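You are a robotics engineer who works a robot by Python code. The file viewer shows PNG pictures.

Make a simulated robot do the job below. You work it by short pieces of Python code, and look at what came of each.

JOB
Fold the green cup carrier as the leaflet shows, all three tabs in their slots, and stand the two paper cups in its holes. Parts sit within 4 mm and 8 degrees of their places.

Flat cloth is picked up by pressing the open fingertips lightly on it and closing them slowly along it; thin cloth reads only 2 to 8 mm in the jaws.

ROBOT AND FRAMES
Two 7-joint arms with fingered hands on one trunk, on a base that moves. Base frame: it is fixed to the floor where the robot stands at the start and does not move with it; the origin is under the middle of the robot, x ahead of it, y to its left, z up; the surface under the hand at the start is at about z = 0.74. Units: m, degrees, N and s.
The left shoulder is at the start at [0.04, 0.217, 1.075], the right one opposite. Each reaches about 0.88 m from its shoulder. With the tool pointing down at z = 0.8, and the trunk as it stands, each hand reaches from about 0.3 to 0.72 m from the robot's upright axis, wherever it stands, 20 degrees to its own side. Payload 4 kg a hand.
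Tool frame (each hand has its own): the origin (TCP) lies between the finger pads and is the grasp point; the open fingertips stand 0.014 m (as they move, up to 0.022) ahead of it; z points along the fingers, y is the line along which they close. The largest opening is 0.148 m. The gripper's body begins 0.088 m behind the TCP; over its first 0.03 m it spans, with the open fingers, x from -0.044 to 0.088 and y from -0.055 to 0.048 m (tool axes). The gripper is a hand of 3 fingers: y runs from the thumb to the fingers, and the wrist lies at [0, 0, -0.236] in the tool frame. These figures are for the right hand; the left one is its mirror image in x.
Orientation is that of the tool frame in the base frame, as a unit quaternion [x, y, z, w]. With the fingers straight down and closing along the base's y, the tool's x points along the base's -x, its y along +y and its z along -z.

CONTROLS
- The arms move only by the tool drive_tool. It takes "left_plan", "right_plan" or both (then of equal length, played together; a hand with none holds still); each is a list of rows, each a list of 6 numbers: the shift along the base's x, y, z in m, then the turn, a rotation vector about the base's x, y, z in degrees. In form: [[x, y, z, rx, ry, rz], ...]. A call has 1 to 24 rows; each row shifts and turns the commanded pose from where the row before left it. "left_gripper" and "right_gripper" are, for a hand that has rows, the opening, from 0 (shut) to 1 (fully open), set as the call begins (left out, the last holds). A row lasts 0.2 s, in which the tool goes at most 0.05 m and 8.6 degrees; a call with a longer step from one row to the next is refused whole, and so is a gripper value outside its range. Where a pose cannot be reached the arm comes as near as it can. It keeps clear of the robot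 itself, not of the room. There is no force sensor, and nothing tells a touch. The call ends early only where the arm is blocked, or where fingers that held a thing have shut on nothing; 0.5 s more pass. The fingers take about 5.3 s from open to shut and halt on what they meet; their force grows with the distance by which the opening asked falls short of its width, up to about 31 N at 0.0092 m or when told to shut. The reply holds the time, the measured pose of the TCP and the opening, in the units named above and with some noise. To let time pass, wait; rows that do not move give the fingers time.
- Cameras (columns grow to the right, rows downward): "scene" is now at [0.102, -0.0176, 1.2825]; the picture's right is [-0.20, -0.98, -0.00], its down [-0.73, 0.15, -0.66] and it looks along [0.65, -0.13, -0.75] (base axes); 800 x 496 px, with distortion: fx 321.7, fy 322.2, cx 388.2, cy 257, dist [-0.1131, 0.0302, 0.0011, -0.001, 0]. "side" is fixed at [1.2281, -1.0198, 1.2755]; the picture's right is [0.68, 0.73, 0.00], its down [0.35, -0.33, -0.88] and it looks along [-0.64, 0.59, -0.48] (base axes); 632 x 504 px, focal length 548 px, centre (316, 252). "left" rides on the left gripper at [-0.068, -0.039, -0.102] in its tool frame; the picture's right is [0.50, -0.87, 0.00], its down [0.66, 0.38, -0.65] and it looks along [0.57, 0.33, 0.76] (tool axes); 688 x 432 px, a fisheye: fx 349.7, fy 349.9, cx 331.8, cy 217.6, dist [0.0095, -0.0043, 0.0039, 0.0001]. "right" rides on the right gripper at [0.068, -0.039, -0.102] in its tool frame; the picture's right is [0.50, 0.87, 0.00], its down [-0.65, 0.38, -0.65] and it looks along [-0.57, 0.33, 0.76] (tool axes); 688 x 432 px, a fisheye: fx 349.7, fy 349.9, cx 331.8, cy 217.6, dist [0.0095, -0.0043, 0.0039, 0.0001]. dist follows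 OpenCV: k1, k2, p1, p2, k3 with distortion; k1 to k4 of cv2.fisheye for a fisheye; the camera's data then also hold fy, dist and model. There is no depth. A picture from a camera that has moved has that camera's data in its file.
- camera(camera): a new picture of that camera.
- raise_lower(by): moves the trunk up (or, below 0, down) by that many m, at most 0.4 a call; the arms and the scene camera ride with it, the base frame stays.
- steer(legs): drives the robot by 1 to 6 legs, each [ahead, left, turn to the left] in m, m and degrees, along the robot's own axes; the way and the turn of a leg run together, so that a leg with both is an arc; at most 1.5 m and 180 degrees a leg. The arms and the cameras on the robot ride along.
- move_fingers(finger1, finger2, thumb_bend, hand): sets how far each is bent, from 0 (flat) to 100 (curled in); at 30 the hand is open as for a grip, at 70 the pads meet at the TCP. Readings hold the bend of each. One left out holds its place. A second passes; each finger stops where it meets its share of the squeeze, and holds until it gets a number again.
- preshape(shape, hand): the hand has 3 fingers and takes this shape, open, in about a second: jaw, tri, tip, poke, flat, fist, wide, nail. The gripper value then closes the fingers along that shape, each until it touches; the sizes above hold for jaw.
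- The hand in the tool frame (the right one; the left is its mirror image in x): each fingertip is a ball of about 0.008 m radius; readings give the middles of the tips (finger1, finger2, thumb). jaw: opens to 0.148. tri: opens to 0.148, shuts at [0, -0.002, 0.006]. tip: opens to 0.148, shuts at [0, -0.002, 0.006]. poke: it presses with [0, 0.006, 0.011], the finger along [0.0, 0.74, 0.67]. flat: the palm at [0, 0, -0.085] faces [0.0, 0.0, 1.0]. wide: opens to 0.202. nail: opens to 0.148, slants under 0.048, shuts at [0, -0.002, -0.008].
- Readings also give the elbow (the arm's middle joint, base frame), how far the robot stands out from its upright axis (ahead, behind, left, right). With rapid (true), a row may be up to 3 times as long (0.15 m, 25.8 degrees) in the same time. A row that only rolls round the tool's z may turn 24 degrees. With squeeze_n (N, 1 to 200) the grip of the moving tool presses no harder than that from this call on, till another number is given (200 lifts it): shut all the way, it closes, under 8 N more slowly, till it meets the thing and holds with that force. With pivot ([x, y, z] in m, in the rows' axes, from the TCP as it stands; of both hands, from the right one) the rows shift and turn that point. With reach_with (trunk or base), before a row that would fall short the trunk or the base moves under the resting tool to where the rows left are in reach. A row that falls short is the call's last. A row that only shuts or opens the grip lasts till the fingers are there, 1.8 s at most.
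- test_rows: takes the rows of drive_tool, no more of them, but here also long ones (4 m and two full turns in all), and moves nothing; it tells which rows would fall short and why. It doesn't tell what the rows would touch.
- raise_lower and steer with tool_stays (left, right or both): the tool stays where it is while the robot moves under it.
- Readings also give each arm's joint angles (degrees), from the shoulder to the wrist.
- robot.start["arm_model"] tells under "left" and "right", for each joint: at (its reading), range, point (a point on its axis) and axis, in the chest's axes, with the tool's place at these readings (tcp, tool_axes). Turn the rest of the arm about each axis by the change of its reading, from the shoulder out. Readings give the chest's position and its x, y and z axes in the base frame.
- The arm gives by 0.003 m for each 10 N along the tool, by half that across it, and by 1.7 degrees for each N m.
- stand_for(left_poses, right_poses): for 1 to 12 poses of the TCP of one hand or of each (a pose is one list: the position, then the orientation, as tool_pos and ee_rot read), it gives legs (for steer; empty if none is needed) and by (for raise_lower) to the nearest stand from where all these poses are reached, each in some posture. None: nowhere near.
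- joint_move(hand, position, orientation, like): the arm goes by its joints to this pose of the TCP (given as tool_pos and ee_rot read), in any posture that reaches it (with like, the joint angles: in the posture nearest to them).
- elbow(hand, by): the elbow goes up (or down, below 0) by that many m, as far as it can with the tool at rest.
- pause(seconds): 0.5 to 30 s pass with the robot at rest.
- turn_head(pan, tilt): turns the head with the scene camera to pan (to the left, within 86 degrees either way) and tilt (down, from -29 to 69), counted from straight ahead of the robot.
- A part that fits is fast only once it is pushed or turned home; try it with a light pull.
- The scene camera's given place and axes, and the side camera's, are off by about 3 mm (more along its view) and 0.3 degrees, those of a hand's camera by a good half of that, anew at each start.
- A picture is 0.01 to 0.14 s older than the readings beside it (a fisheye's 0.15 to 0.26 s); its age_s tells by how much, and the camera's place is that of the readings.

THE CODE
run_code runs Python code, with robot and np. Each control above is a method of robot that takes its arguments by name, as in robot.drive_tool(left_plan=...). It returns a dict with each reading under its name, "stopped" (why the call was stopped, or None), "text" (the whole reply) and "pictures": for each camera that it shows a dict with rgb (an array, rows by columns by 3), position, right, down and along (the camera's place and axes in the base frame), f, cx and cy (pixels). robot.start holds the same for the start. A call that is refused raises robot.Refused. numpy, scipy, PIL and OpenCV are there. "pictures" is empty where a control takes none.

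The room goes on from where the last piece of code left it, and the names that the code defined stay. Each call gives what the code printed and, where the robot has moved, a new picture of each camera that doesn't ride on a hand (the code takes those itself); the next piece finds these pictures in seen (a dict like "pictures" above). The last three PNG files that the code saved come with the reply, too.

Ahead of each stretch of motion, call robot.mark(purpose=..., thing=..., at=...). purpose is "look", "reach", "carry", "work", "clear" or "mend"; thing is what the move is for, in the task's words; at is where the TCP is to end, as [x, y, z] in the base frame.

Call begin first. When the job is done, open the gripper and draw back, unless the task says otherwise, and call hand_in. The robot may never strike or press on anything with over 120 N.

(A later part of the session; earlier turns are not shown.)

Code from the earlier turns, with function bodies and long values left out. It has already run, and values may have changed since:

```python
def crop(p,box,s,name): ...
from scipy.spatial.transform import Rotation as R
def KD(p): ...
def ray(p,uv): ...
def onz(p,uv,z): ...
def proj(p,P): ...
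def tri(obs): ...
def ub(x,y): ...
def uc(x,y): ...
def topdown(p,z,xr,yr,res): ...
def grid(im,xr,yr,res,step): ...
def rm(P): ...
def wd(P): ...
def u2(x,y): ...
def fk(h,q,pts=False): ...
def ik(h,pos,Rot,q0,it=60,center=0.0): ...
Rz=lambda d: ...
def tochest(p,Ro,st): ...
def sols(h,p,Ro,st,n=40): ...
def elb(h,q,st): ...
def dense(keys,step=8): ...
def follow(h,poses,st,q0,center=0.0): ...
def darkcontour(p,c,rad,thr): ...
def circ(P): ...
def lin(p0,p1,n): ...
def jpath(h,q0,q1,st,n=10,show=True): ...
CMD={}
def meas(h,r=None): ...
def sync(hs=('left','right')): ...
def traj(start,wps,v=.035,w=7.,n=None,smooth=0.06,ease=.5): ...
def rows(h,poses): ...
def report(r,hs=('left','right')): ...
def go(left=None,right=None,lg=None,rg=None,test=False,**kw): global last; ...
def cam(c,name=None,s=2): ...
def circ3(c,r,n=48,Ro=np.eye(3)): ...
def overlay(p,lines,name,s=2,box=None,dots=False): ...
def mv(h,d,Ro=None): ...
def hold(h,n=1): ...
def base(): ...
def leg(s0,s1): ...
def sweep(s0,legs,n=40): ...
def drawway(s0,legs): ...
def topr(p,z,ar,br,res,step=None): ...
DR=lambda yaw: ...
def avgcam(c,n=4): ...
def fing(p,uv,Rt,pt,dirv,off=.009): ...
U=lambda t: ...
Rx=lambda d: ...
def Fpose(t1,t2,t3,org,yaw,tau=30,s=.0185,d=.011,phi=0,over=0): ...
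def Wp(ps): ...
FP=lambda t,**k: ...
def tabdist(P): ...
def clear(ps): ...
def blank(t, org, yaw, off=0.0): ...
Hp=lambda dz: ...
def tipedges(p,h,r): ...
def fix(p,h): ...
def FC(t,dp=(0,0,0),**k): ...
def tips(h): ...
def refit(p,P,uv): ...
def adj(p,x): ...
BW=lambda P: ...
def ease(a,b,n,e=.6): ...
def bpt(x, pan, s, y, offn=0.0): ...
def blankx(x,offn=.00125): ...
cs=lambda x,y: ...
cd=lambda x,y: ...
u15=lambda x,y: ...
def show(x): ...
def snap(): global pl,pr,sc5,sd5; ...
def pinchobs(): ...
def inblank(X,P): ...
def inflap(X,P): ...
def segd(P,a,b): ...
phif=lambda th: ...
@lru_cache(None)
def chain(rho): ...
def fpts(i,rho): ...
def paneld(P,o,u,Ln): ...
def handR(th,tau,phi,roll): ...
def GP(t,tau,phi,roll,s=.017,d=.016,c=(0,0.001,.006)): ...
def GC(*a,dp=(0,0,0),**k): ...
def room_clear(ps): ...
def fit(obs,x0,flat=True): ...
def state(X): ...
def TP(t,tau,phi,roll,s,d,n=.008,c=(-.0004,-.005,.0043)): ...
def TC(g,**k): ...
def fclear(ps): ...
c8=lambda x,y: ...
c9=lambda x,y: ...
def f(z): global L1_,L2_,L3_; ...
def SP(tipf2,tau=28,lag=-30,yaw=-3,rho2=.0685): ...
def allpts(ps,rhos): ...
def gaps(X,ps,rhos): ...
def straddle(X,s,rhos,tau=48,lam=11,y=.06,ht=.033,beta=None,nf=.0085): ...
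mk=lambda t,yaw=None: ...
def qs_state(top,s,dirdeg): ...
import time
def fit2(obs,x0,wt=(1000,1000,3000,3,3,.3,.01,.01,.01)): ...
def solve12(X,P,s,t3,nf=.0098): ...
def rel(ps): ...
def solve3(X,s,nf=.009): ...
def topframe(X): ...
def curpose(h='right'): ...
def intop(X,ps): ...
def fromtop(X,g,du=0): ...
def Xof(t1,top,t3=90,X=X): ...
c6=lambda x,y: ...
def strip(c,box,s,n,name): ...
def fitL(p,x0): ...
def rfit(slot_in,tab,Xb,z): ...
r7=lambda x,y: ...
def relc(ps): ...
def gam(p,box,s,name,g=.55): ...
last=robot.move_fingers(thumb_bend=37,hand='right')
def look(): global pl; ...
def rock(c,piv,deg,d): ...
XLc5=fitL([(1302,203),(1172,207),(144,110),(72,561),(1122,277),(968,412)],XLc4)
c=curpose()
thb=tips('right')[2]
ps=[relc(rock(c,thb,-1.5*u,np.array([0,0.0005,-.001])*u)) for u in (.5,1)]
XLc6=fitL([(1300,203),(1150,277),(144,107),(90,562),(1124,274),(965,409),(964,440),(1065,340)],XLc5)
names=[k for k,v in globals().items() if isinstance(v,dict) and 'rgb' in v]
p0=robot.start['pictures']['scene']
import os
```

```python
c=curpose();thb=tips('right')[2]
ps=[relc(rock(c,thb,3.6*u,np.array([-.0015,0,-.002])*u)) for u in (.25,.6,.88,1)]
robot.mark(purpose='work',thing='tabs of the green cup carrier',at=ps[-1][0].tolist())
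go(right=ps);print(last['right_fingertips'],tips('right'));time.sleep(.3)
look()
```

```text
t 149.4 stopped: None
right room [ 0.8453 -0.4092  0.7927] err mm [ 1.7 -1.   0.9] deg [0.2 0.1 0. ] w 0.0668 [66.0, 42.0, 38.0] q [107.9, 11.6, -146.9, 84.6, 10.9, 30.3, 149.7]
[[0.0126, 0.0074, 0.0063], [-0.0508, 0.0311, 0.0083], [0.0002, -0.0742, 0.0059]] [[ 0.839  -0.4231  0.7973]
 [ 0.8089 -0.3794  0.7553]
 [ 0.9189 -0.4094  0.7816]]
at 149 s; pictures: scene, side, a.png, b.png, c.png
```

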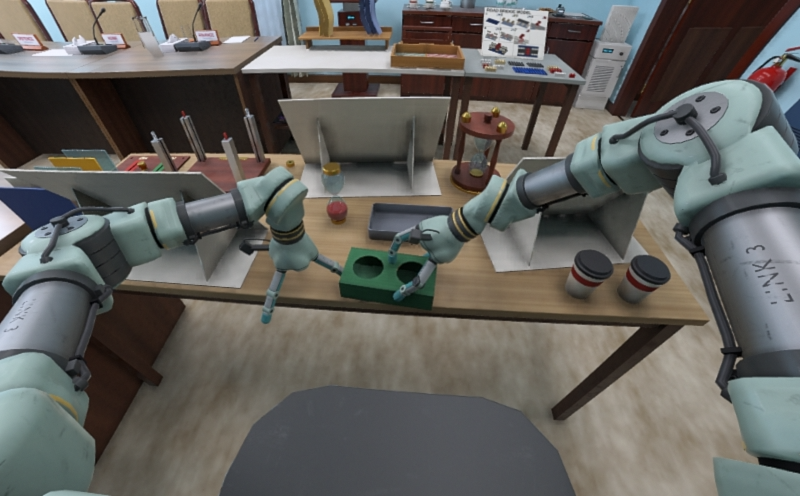

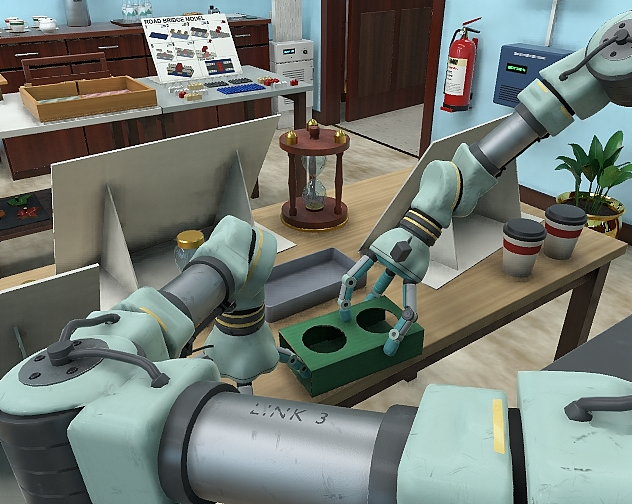

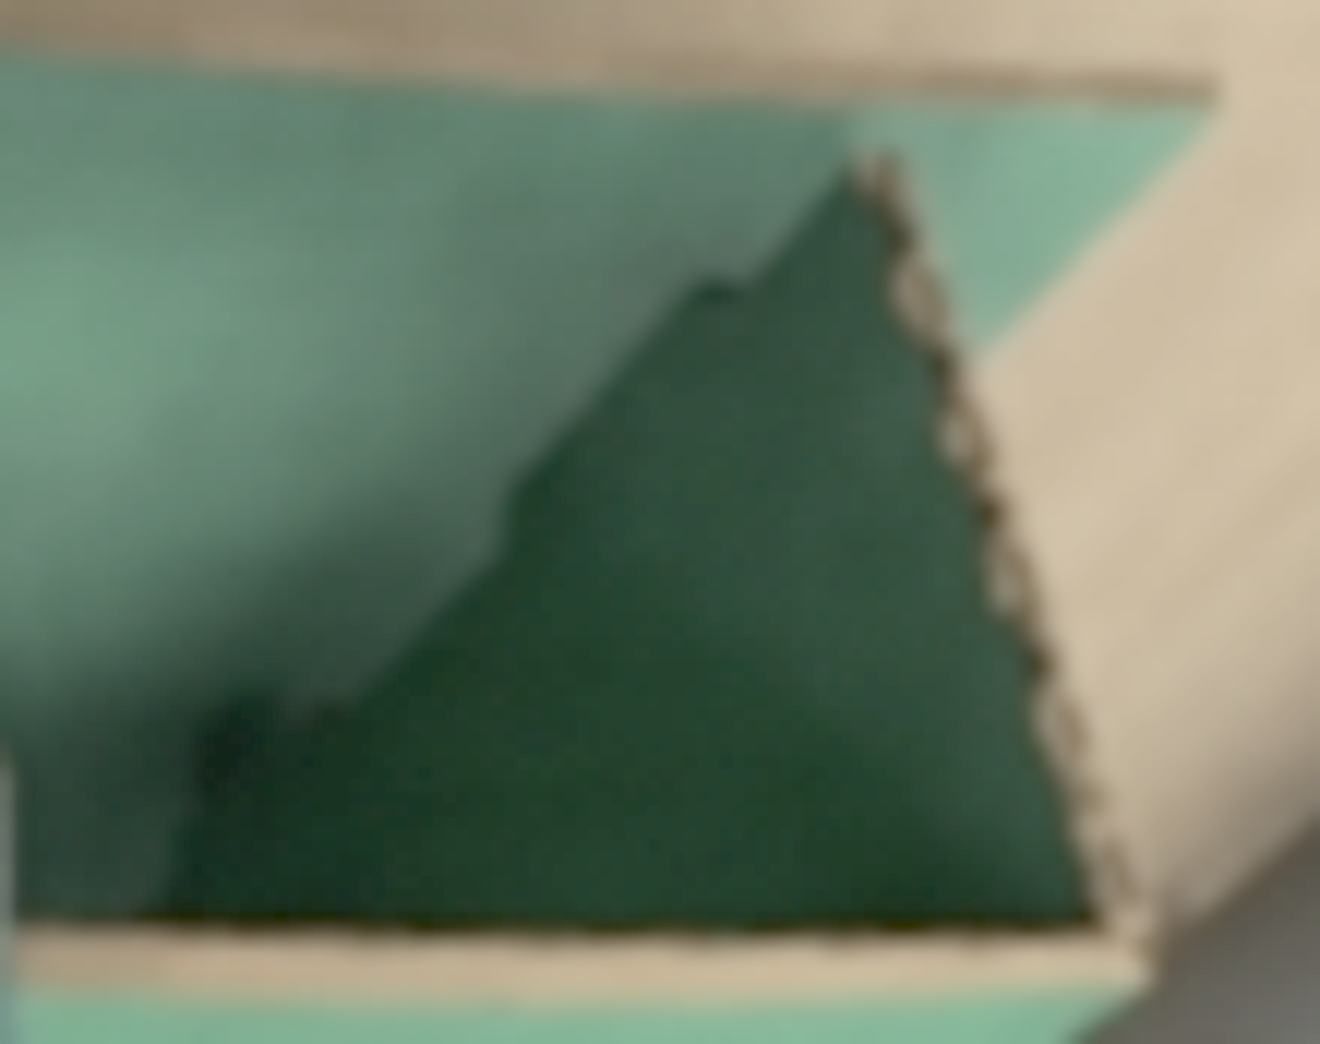

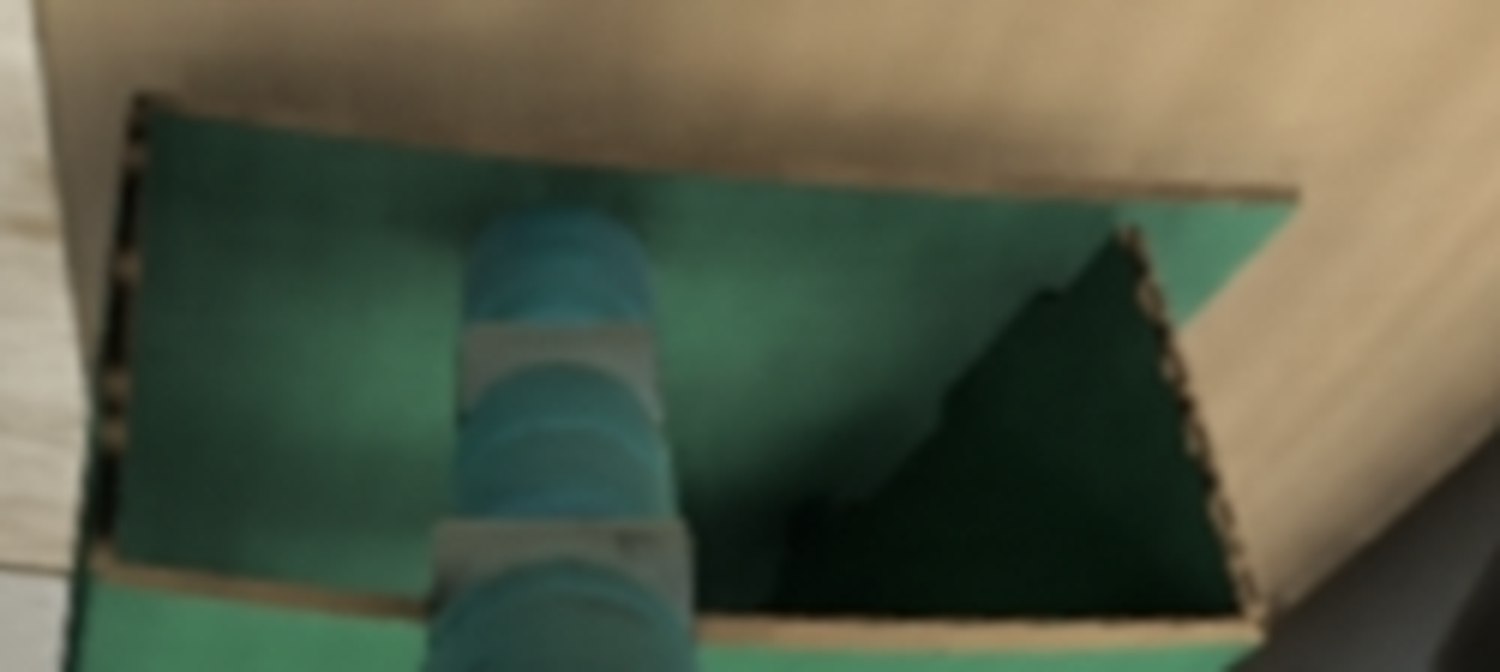

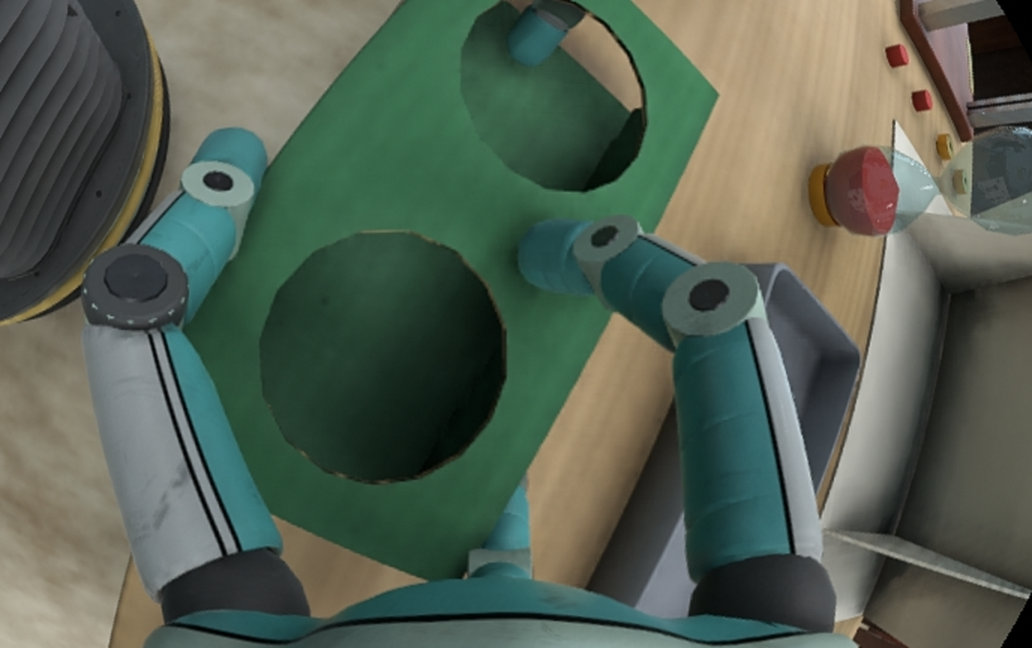

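```python
XLc7=fitL([(1301,202),(1126,228),(143,103),(106,560),(1124,274),(965,409),(944,394),(1037,287)],XLc6)
```

```text
fit [  0.9067  -0.4408   0.7426  -0.4497   0.3307  -4.5598  92.0074  86.6812 100.2021] res mm [-0.4  0.2 -0.  -0.4  0.   0.  -0.   0.3  0.1 -0.3  0.2 -0.2 -0.6  1.2  0.6 -0.5]
tab [-0.0952  0.      0.0015]
at 149 s; pictures: none, as the robot has not moved
```

```python
last=robot.move_fingers(finger2=39,hand='right');report(last,['right']);print(last['right_fingertips'],tips('right'))
time.sleep(.5);look()
```

```text
t 150.8 stopped: None
right room [ 0.8428 -0.4105  0.7938] err mm [-0.7 -2.2  2. ] deg [ 0.2  0.4 -0.2] w 0.0676 [66.0, 39.0, 38.0] q [108.0, 11.6, -146.8, 84.8, 11.1, 29.6, 149.8]
[[0.0126, 0.0074, 0.0063], [-0.0552, 0.0329, 0.0079], [0.0004, -0.0751, 0.0044]] [[ 0.8365 -0.4244  0.7984]
 [ 0.8041 -0.377   0.7541]
 [ 0.9173 -0.41    0.7834]]
at 151 s; pictures: scene, side, a.png, b.png, c.png
```

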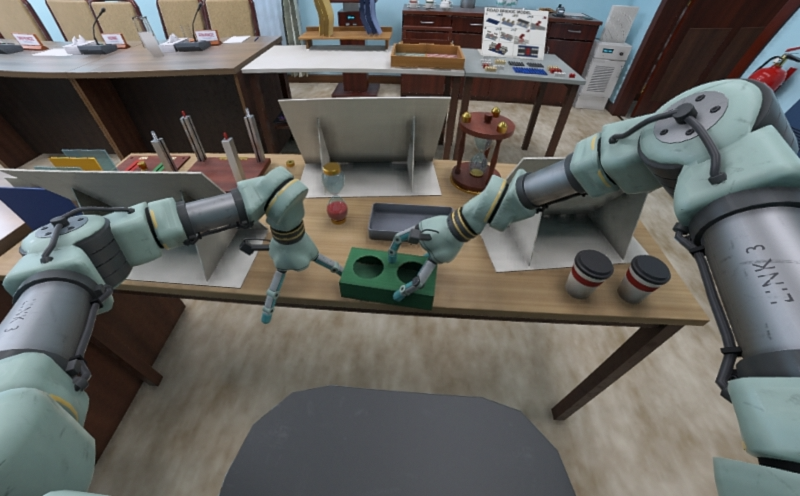

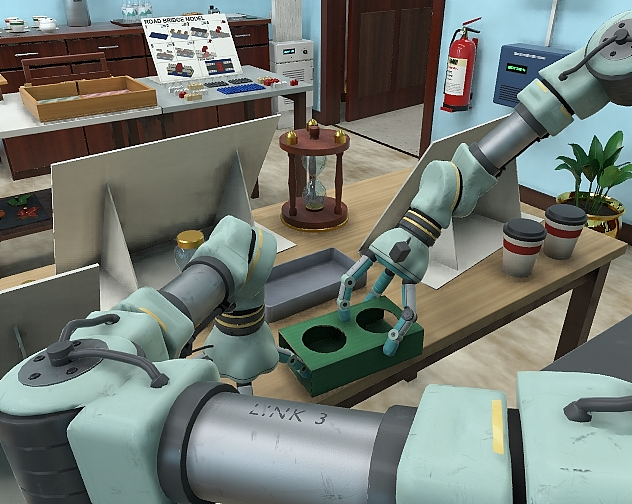

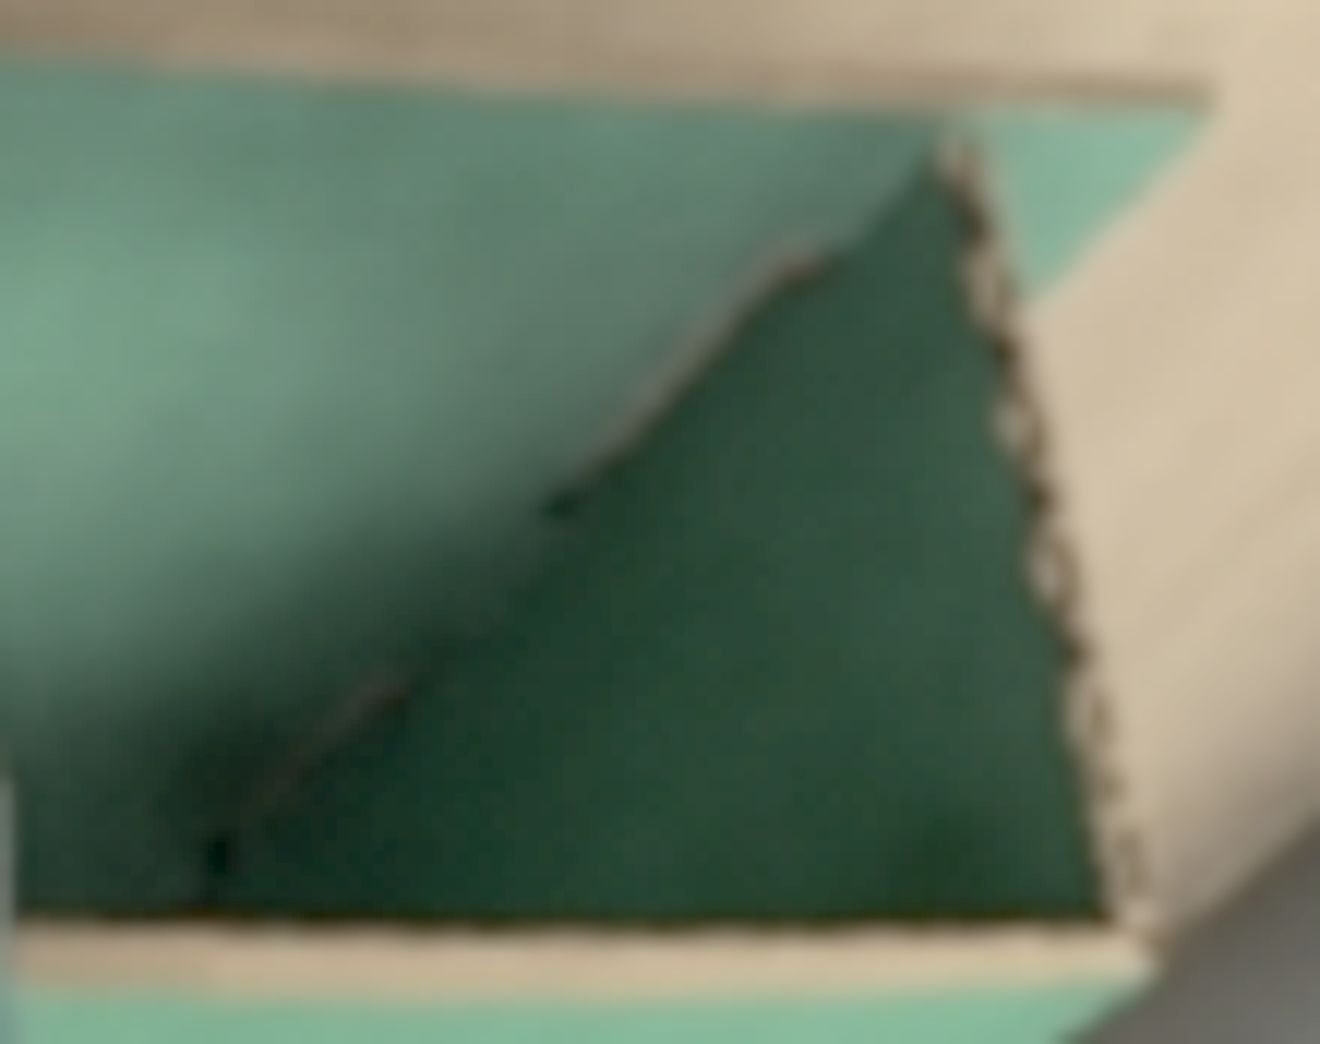

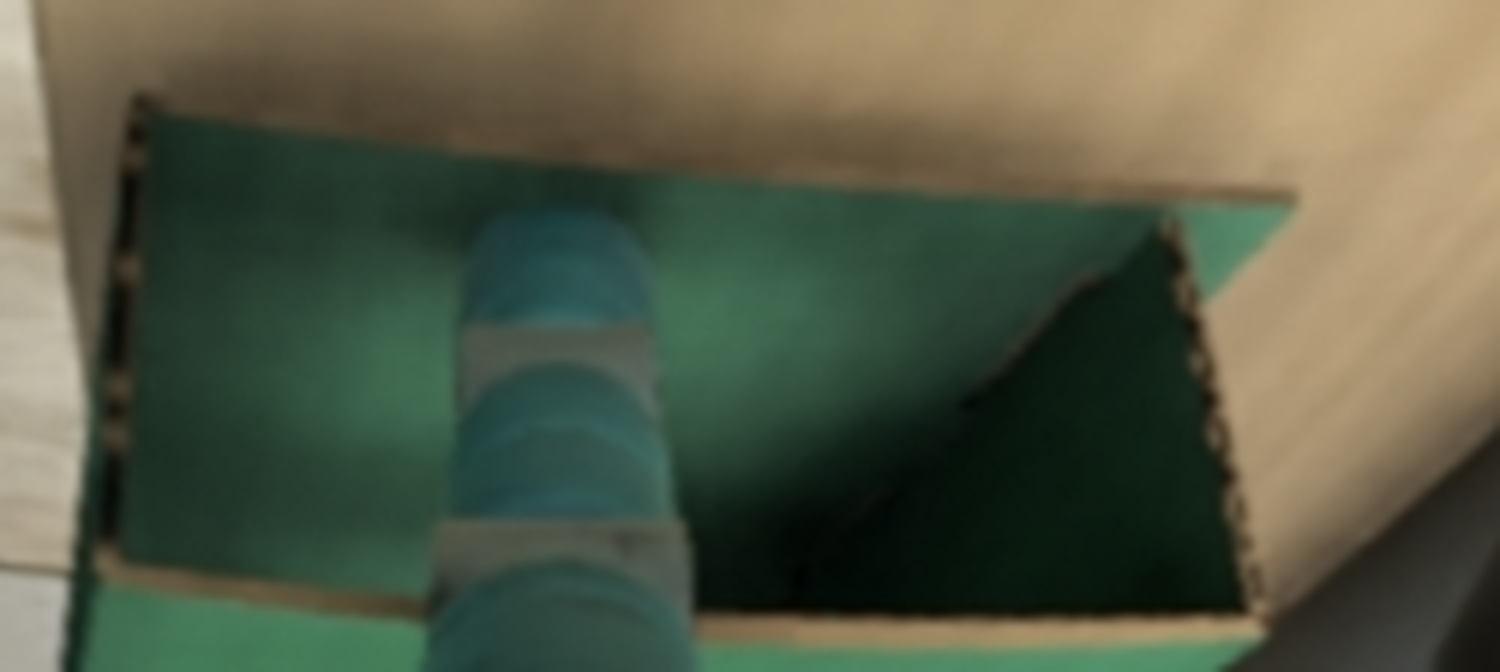

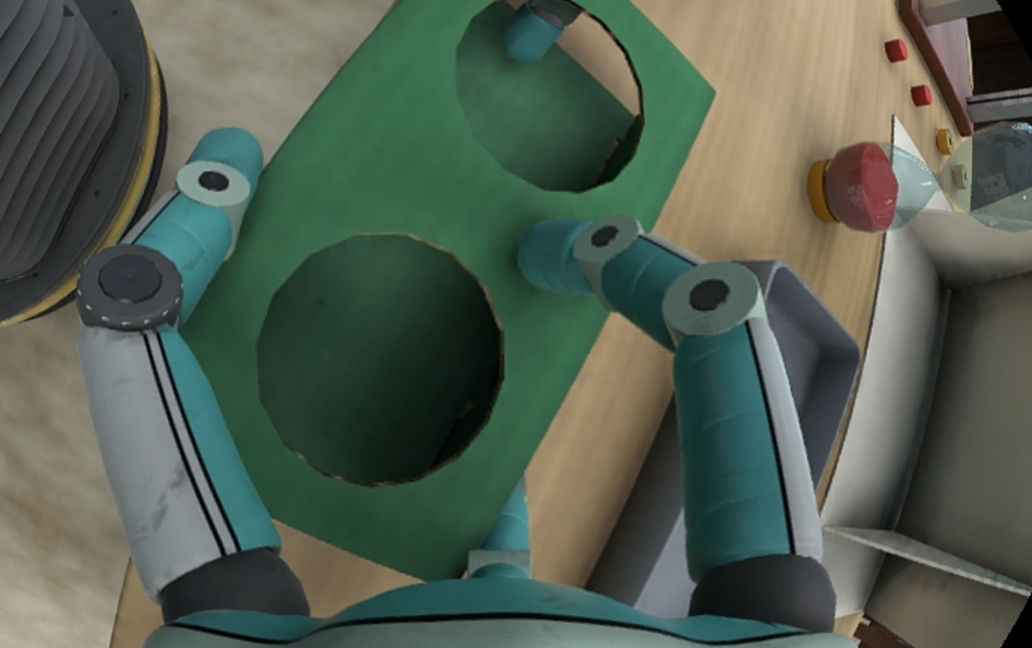

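```python
c=curpose();T_=tips('right');piv=np.array([T_[0][0],T_[1][1],T_[0][2]]);axa=Rz(-4.5)@[1,0,0]
def roll(c,piv,deg,d):
    Q=R.from_rotvec(axa*np.radians(deg)).as_matrix();return piv+Q@(c[0]-piv)+np.array(d),Q@c[1]
ps=[relc(roll(c,piv,5*u,np.array([.0012,0,-.0045])*u)) for u in (.2,.5,.8,1)]
print(rm(ps[-1][0]-CMD['right'][0]))
robot.mark(purpose='work',thing='tabs of the green cup carrier',at=ps[-1][0].tolist())
go(right=ps);print(last['right_fingertips'],tips('right'));time.sleep(.3)
look()
```

```text
[ 0.0012  0.0005 -0.0073]
t 152.3 stopped: None
right room [ 0.8434 -0.4077  0.7916] err mm [-1.3  0.1  7.2] deg [-0.7  0.3 -0.2] w 0.0688 [65.0, 38.0, 38.0] q [108.9, 9.9, -147.0, 84.1, 2.7, 29.7, 159.4]
[[0.0151, 0.0077, 0.0056], [-0.0561, 0.0355, 0.0082], [0.0003, -0.0743, 0.0054]] [[ 0.8371 -0.4234  0.7972]
 [ 0.8024 -0.3711  0.7535]
 [ 0.9172 -0.4071  0.7812]]
at 152 s; pictures: scene, side, a.png, b.png, c.png
```

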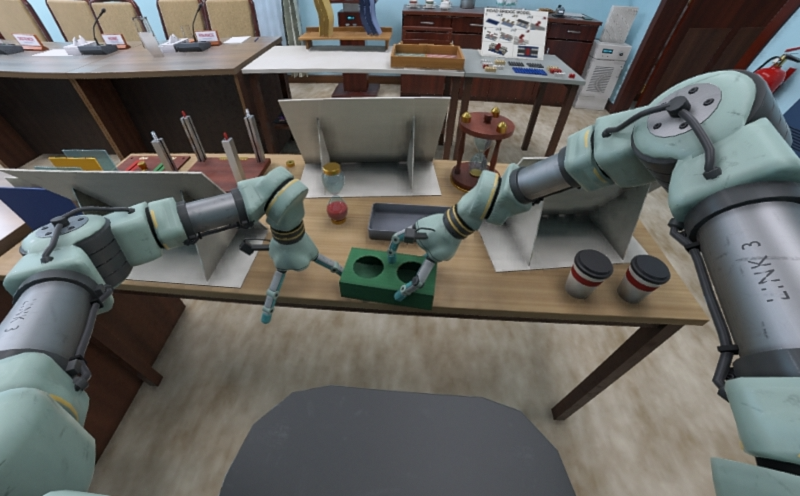

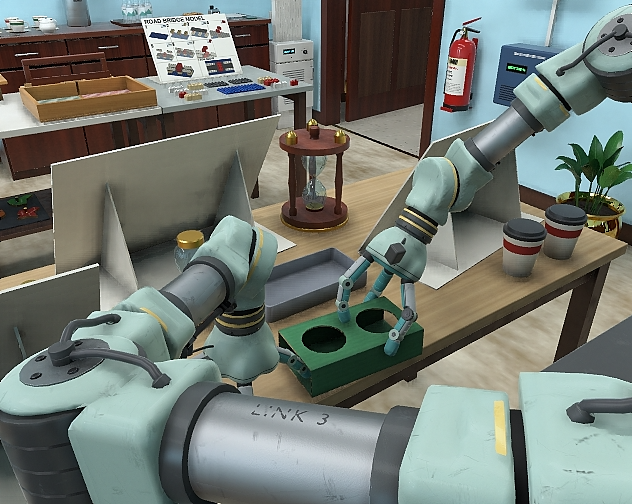

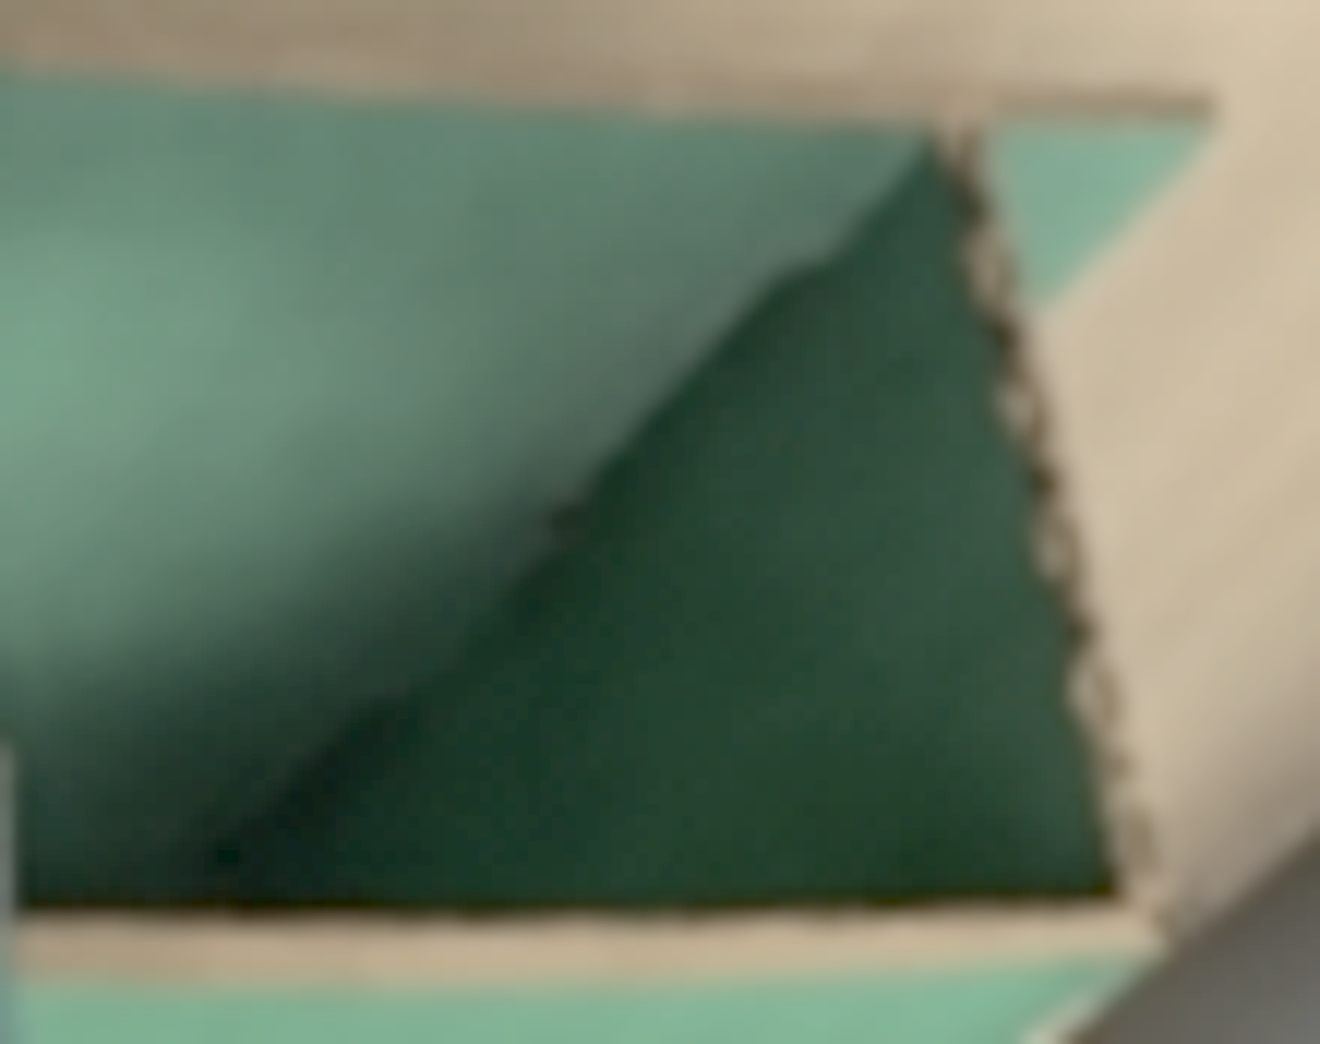

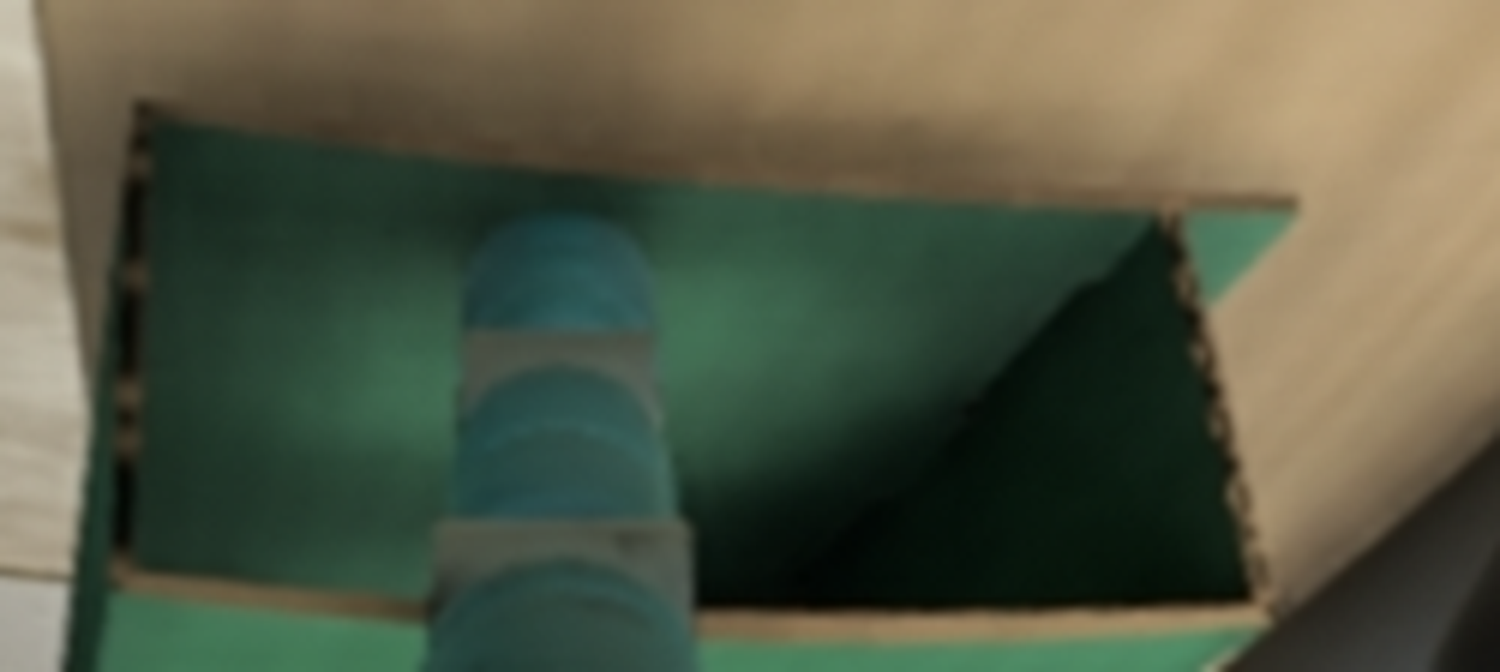

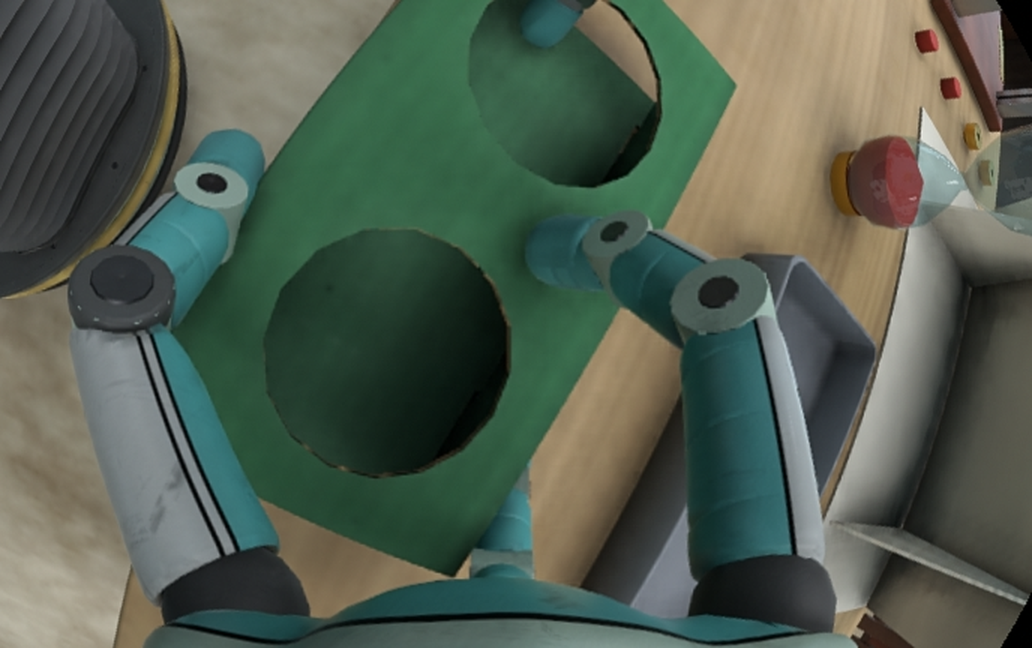

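```python
XLc8=fitL([(1300,210),(1168,212),(146,112),(122,572),(1122,281),(963,413)],XLc7)
c=curpose()
ps=[relc(roll(c,piv,0,np.array([.002,0,.004])*u)) for u in (.5,1)]
robot.mark(purpose='clear',thing='green cup carrier',at=ps[-1][0].tolist())
go(right=ps);print(last['right_fingertips'],tips('right'))
last=robot.move_fingers(finger2=36,thumb_bend=31,hand='right');report(last,['right']);print(last['right_fingertips'],tips('right'))
time.sleep(.4);look()
```

```text
fit [ 0.9074 -0.4387  0.7433 -0.6751  0.4433 -4.6721 93.3076 86.4831 93.3585] res mm [-0.5  0.2 -0.   0.   0.1 -0.2  0.  -0.2  0.1 -0.3  0.3 -0.1]
tab [-0.1009  0.     -0.0009]
t 153.3 stopped: None
right room [ 0.8443 -0.4089  0.7921] err mm [-2.5 -1.1  3.7] deg [-0.4  0.1 -0. ] w 0.0688 [65.0, 38.0, 38.0] q [109.4, 9.6, -147.3, 84.4, 2.7, 29.9, 159.7]
[[0.0137, 0.0082, 0.007], [-0.057, 0.0354, 0.0074], [-0.0001, -0.0729, 0.0057]] [[ 0.8373 -0.4244  0.7957]
 [ 0.8033 -0.371   0.7541]
 [ 0.9167 -0.408   0.7816]]
t 154.8 stopped: None
right room [ 0.8464 -0.4091  0.792 ] err mm [-0.3 -1.3  3.6] deg [ 0.1 -0.  -0. ] w 0.0808 [65.0, 37.0, 32.0] q [109.7, 9.3, -147.6, 84.7, 2.8, 29.7, 160.0]
[[0.0149, 0.0096, 0.0058], [-0.0576, 0.0376, 0.0081], [0.0001, -0.0853, 0.0049]] [[ 0.8382 -0.4249  0.7973]
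 [ 0.8033 -0.371   0.7535]
 [ 0.9312 -0.407   0.7814]]
at 155 s; pictures: scene, side, a.png, b.png, c.png
```

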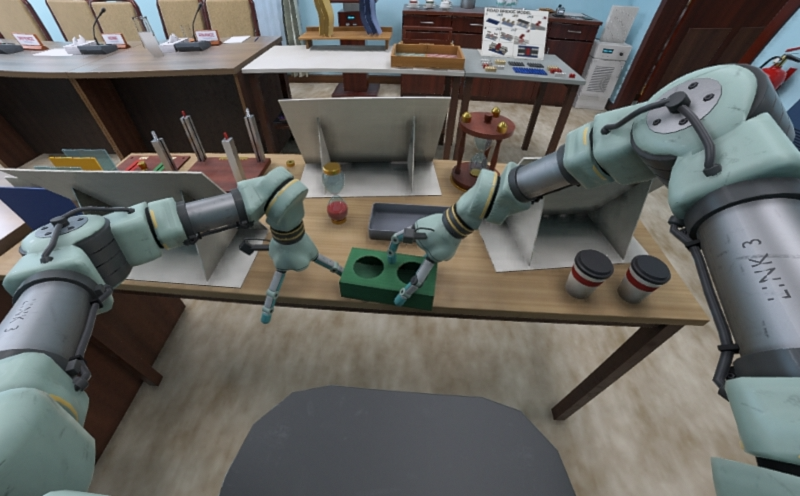

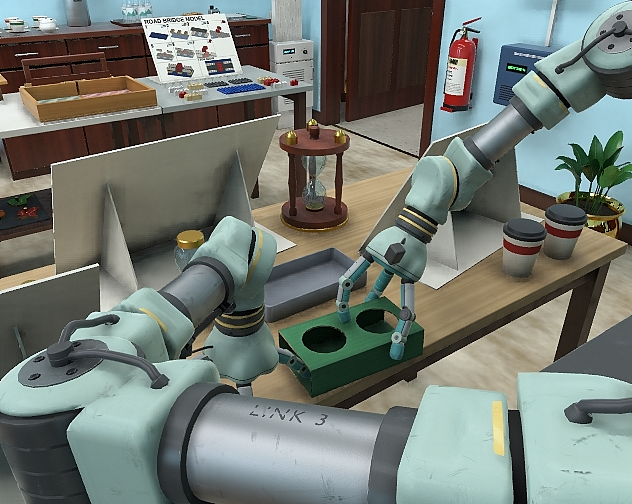

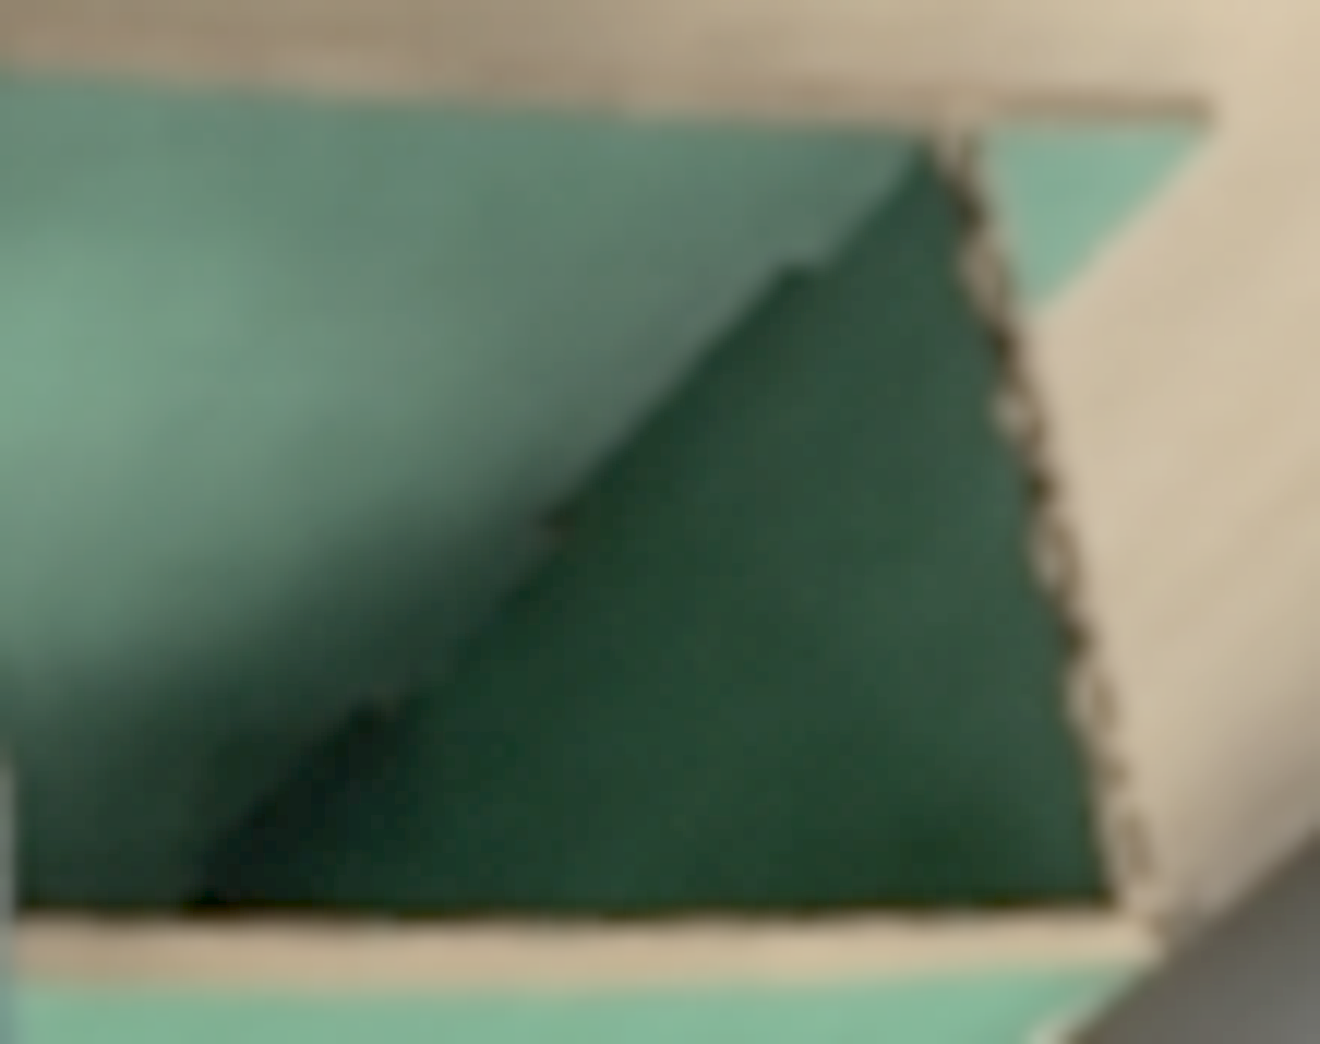

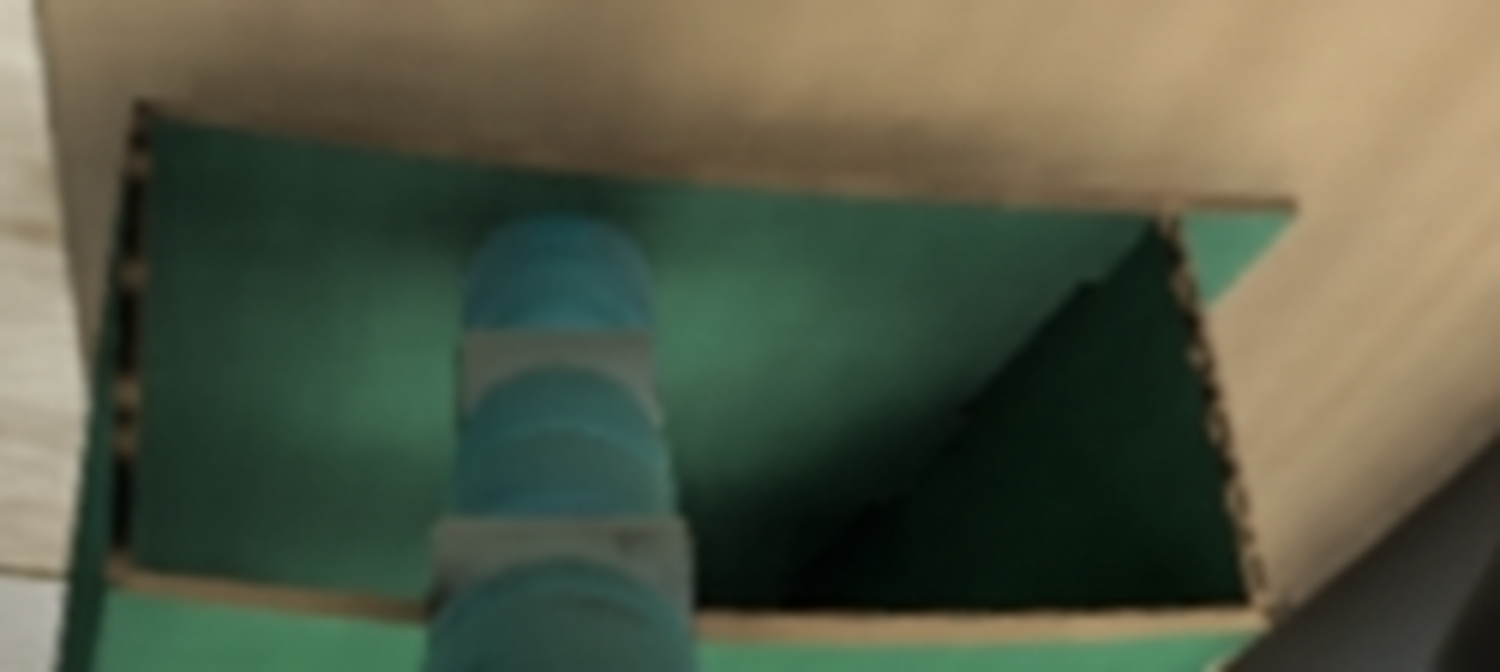

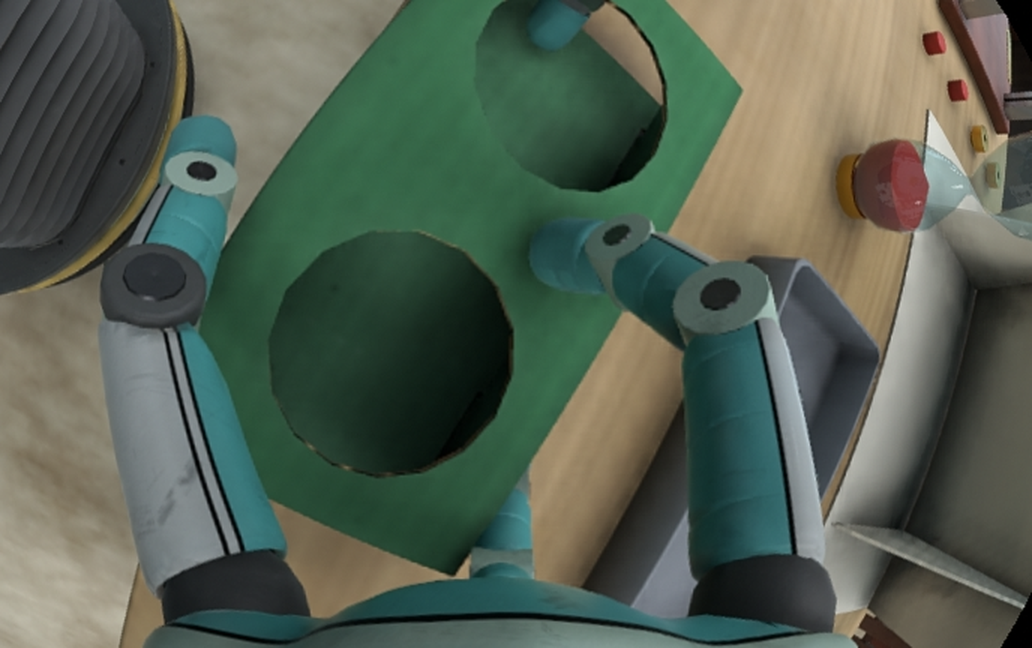

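```python
c=curpose()
ps=[relc(roll(c,piv,0,np.array([-.001,0,.0048])*u)) for u in (.5,.85,1)]
robot.mark(purpose='clear',thing='green cup carrier',at=ps[-1][0].tolist())
go(right=ps);print(last['right_fingertips'],tips('right'))
time.sleep(.4);look()
```

```text
t 156.0 stopped: None
right room [ 0.846  -0.4092  0.7946] err mm [ 0.2 -1.5  1.4] deg [ 0.1 -0.  -0. ] w 0.0823 [65.0, 35.0, 32.0] q [109.9, 9.2, -147.6, 84.8, 2.8, 29.8, 160.1]
[[0.0148, 0.0088, 0.0058], [-0.0609, 0.0367, 0.007], [0.0001, -0.0869, 0.0035]] [[ 0.8385 -0.425   0.7997]
 [ 0.8034 -0.3678  0.7549]
 [ 0.9323 -0.4062  0.785 ]]
at 156 s; pictures: scene, side, a.png, b.png, c.png
```

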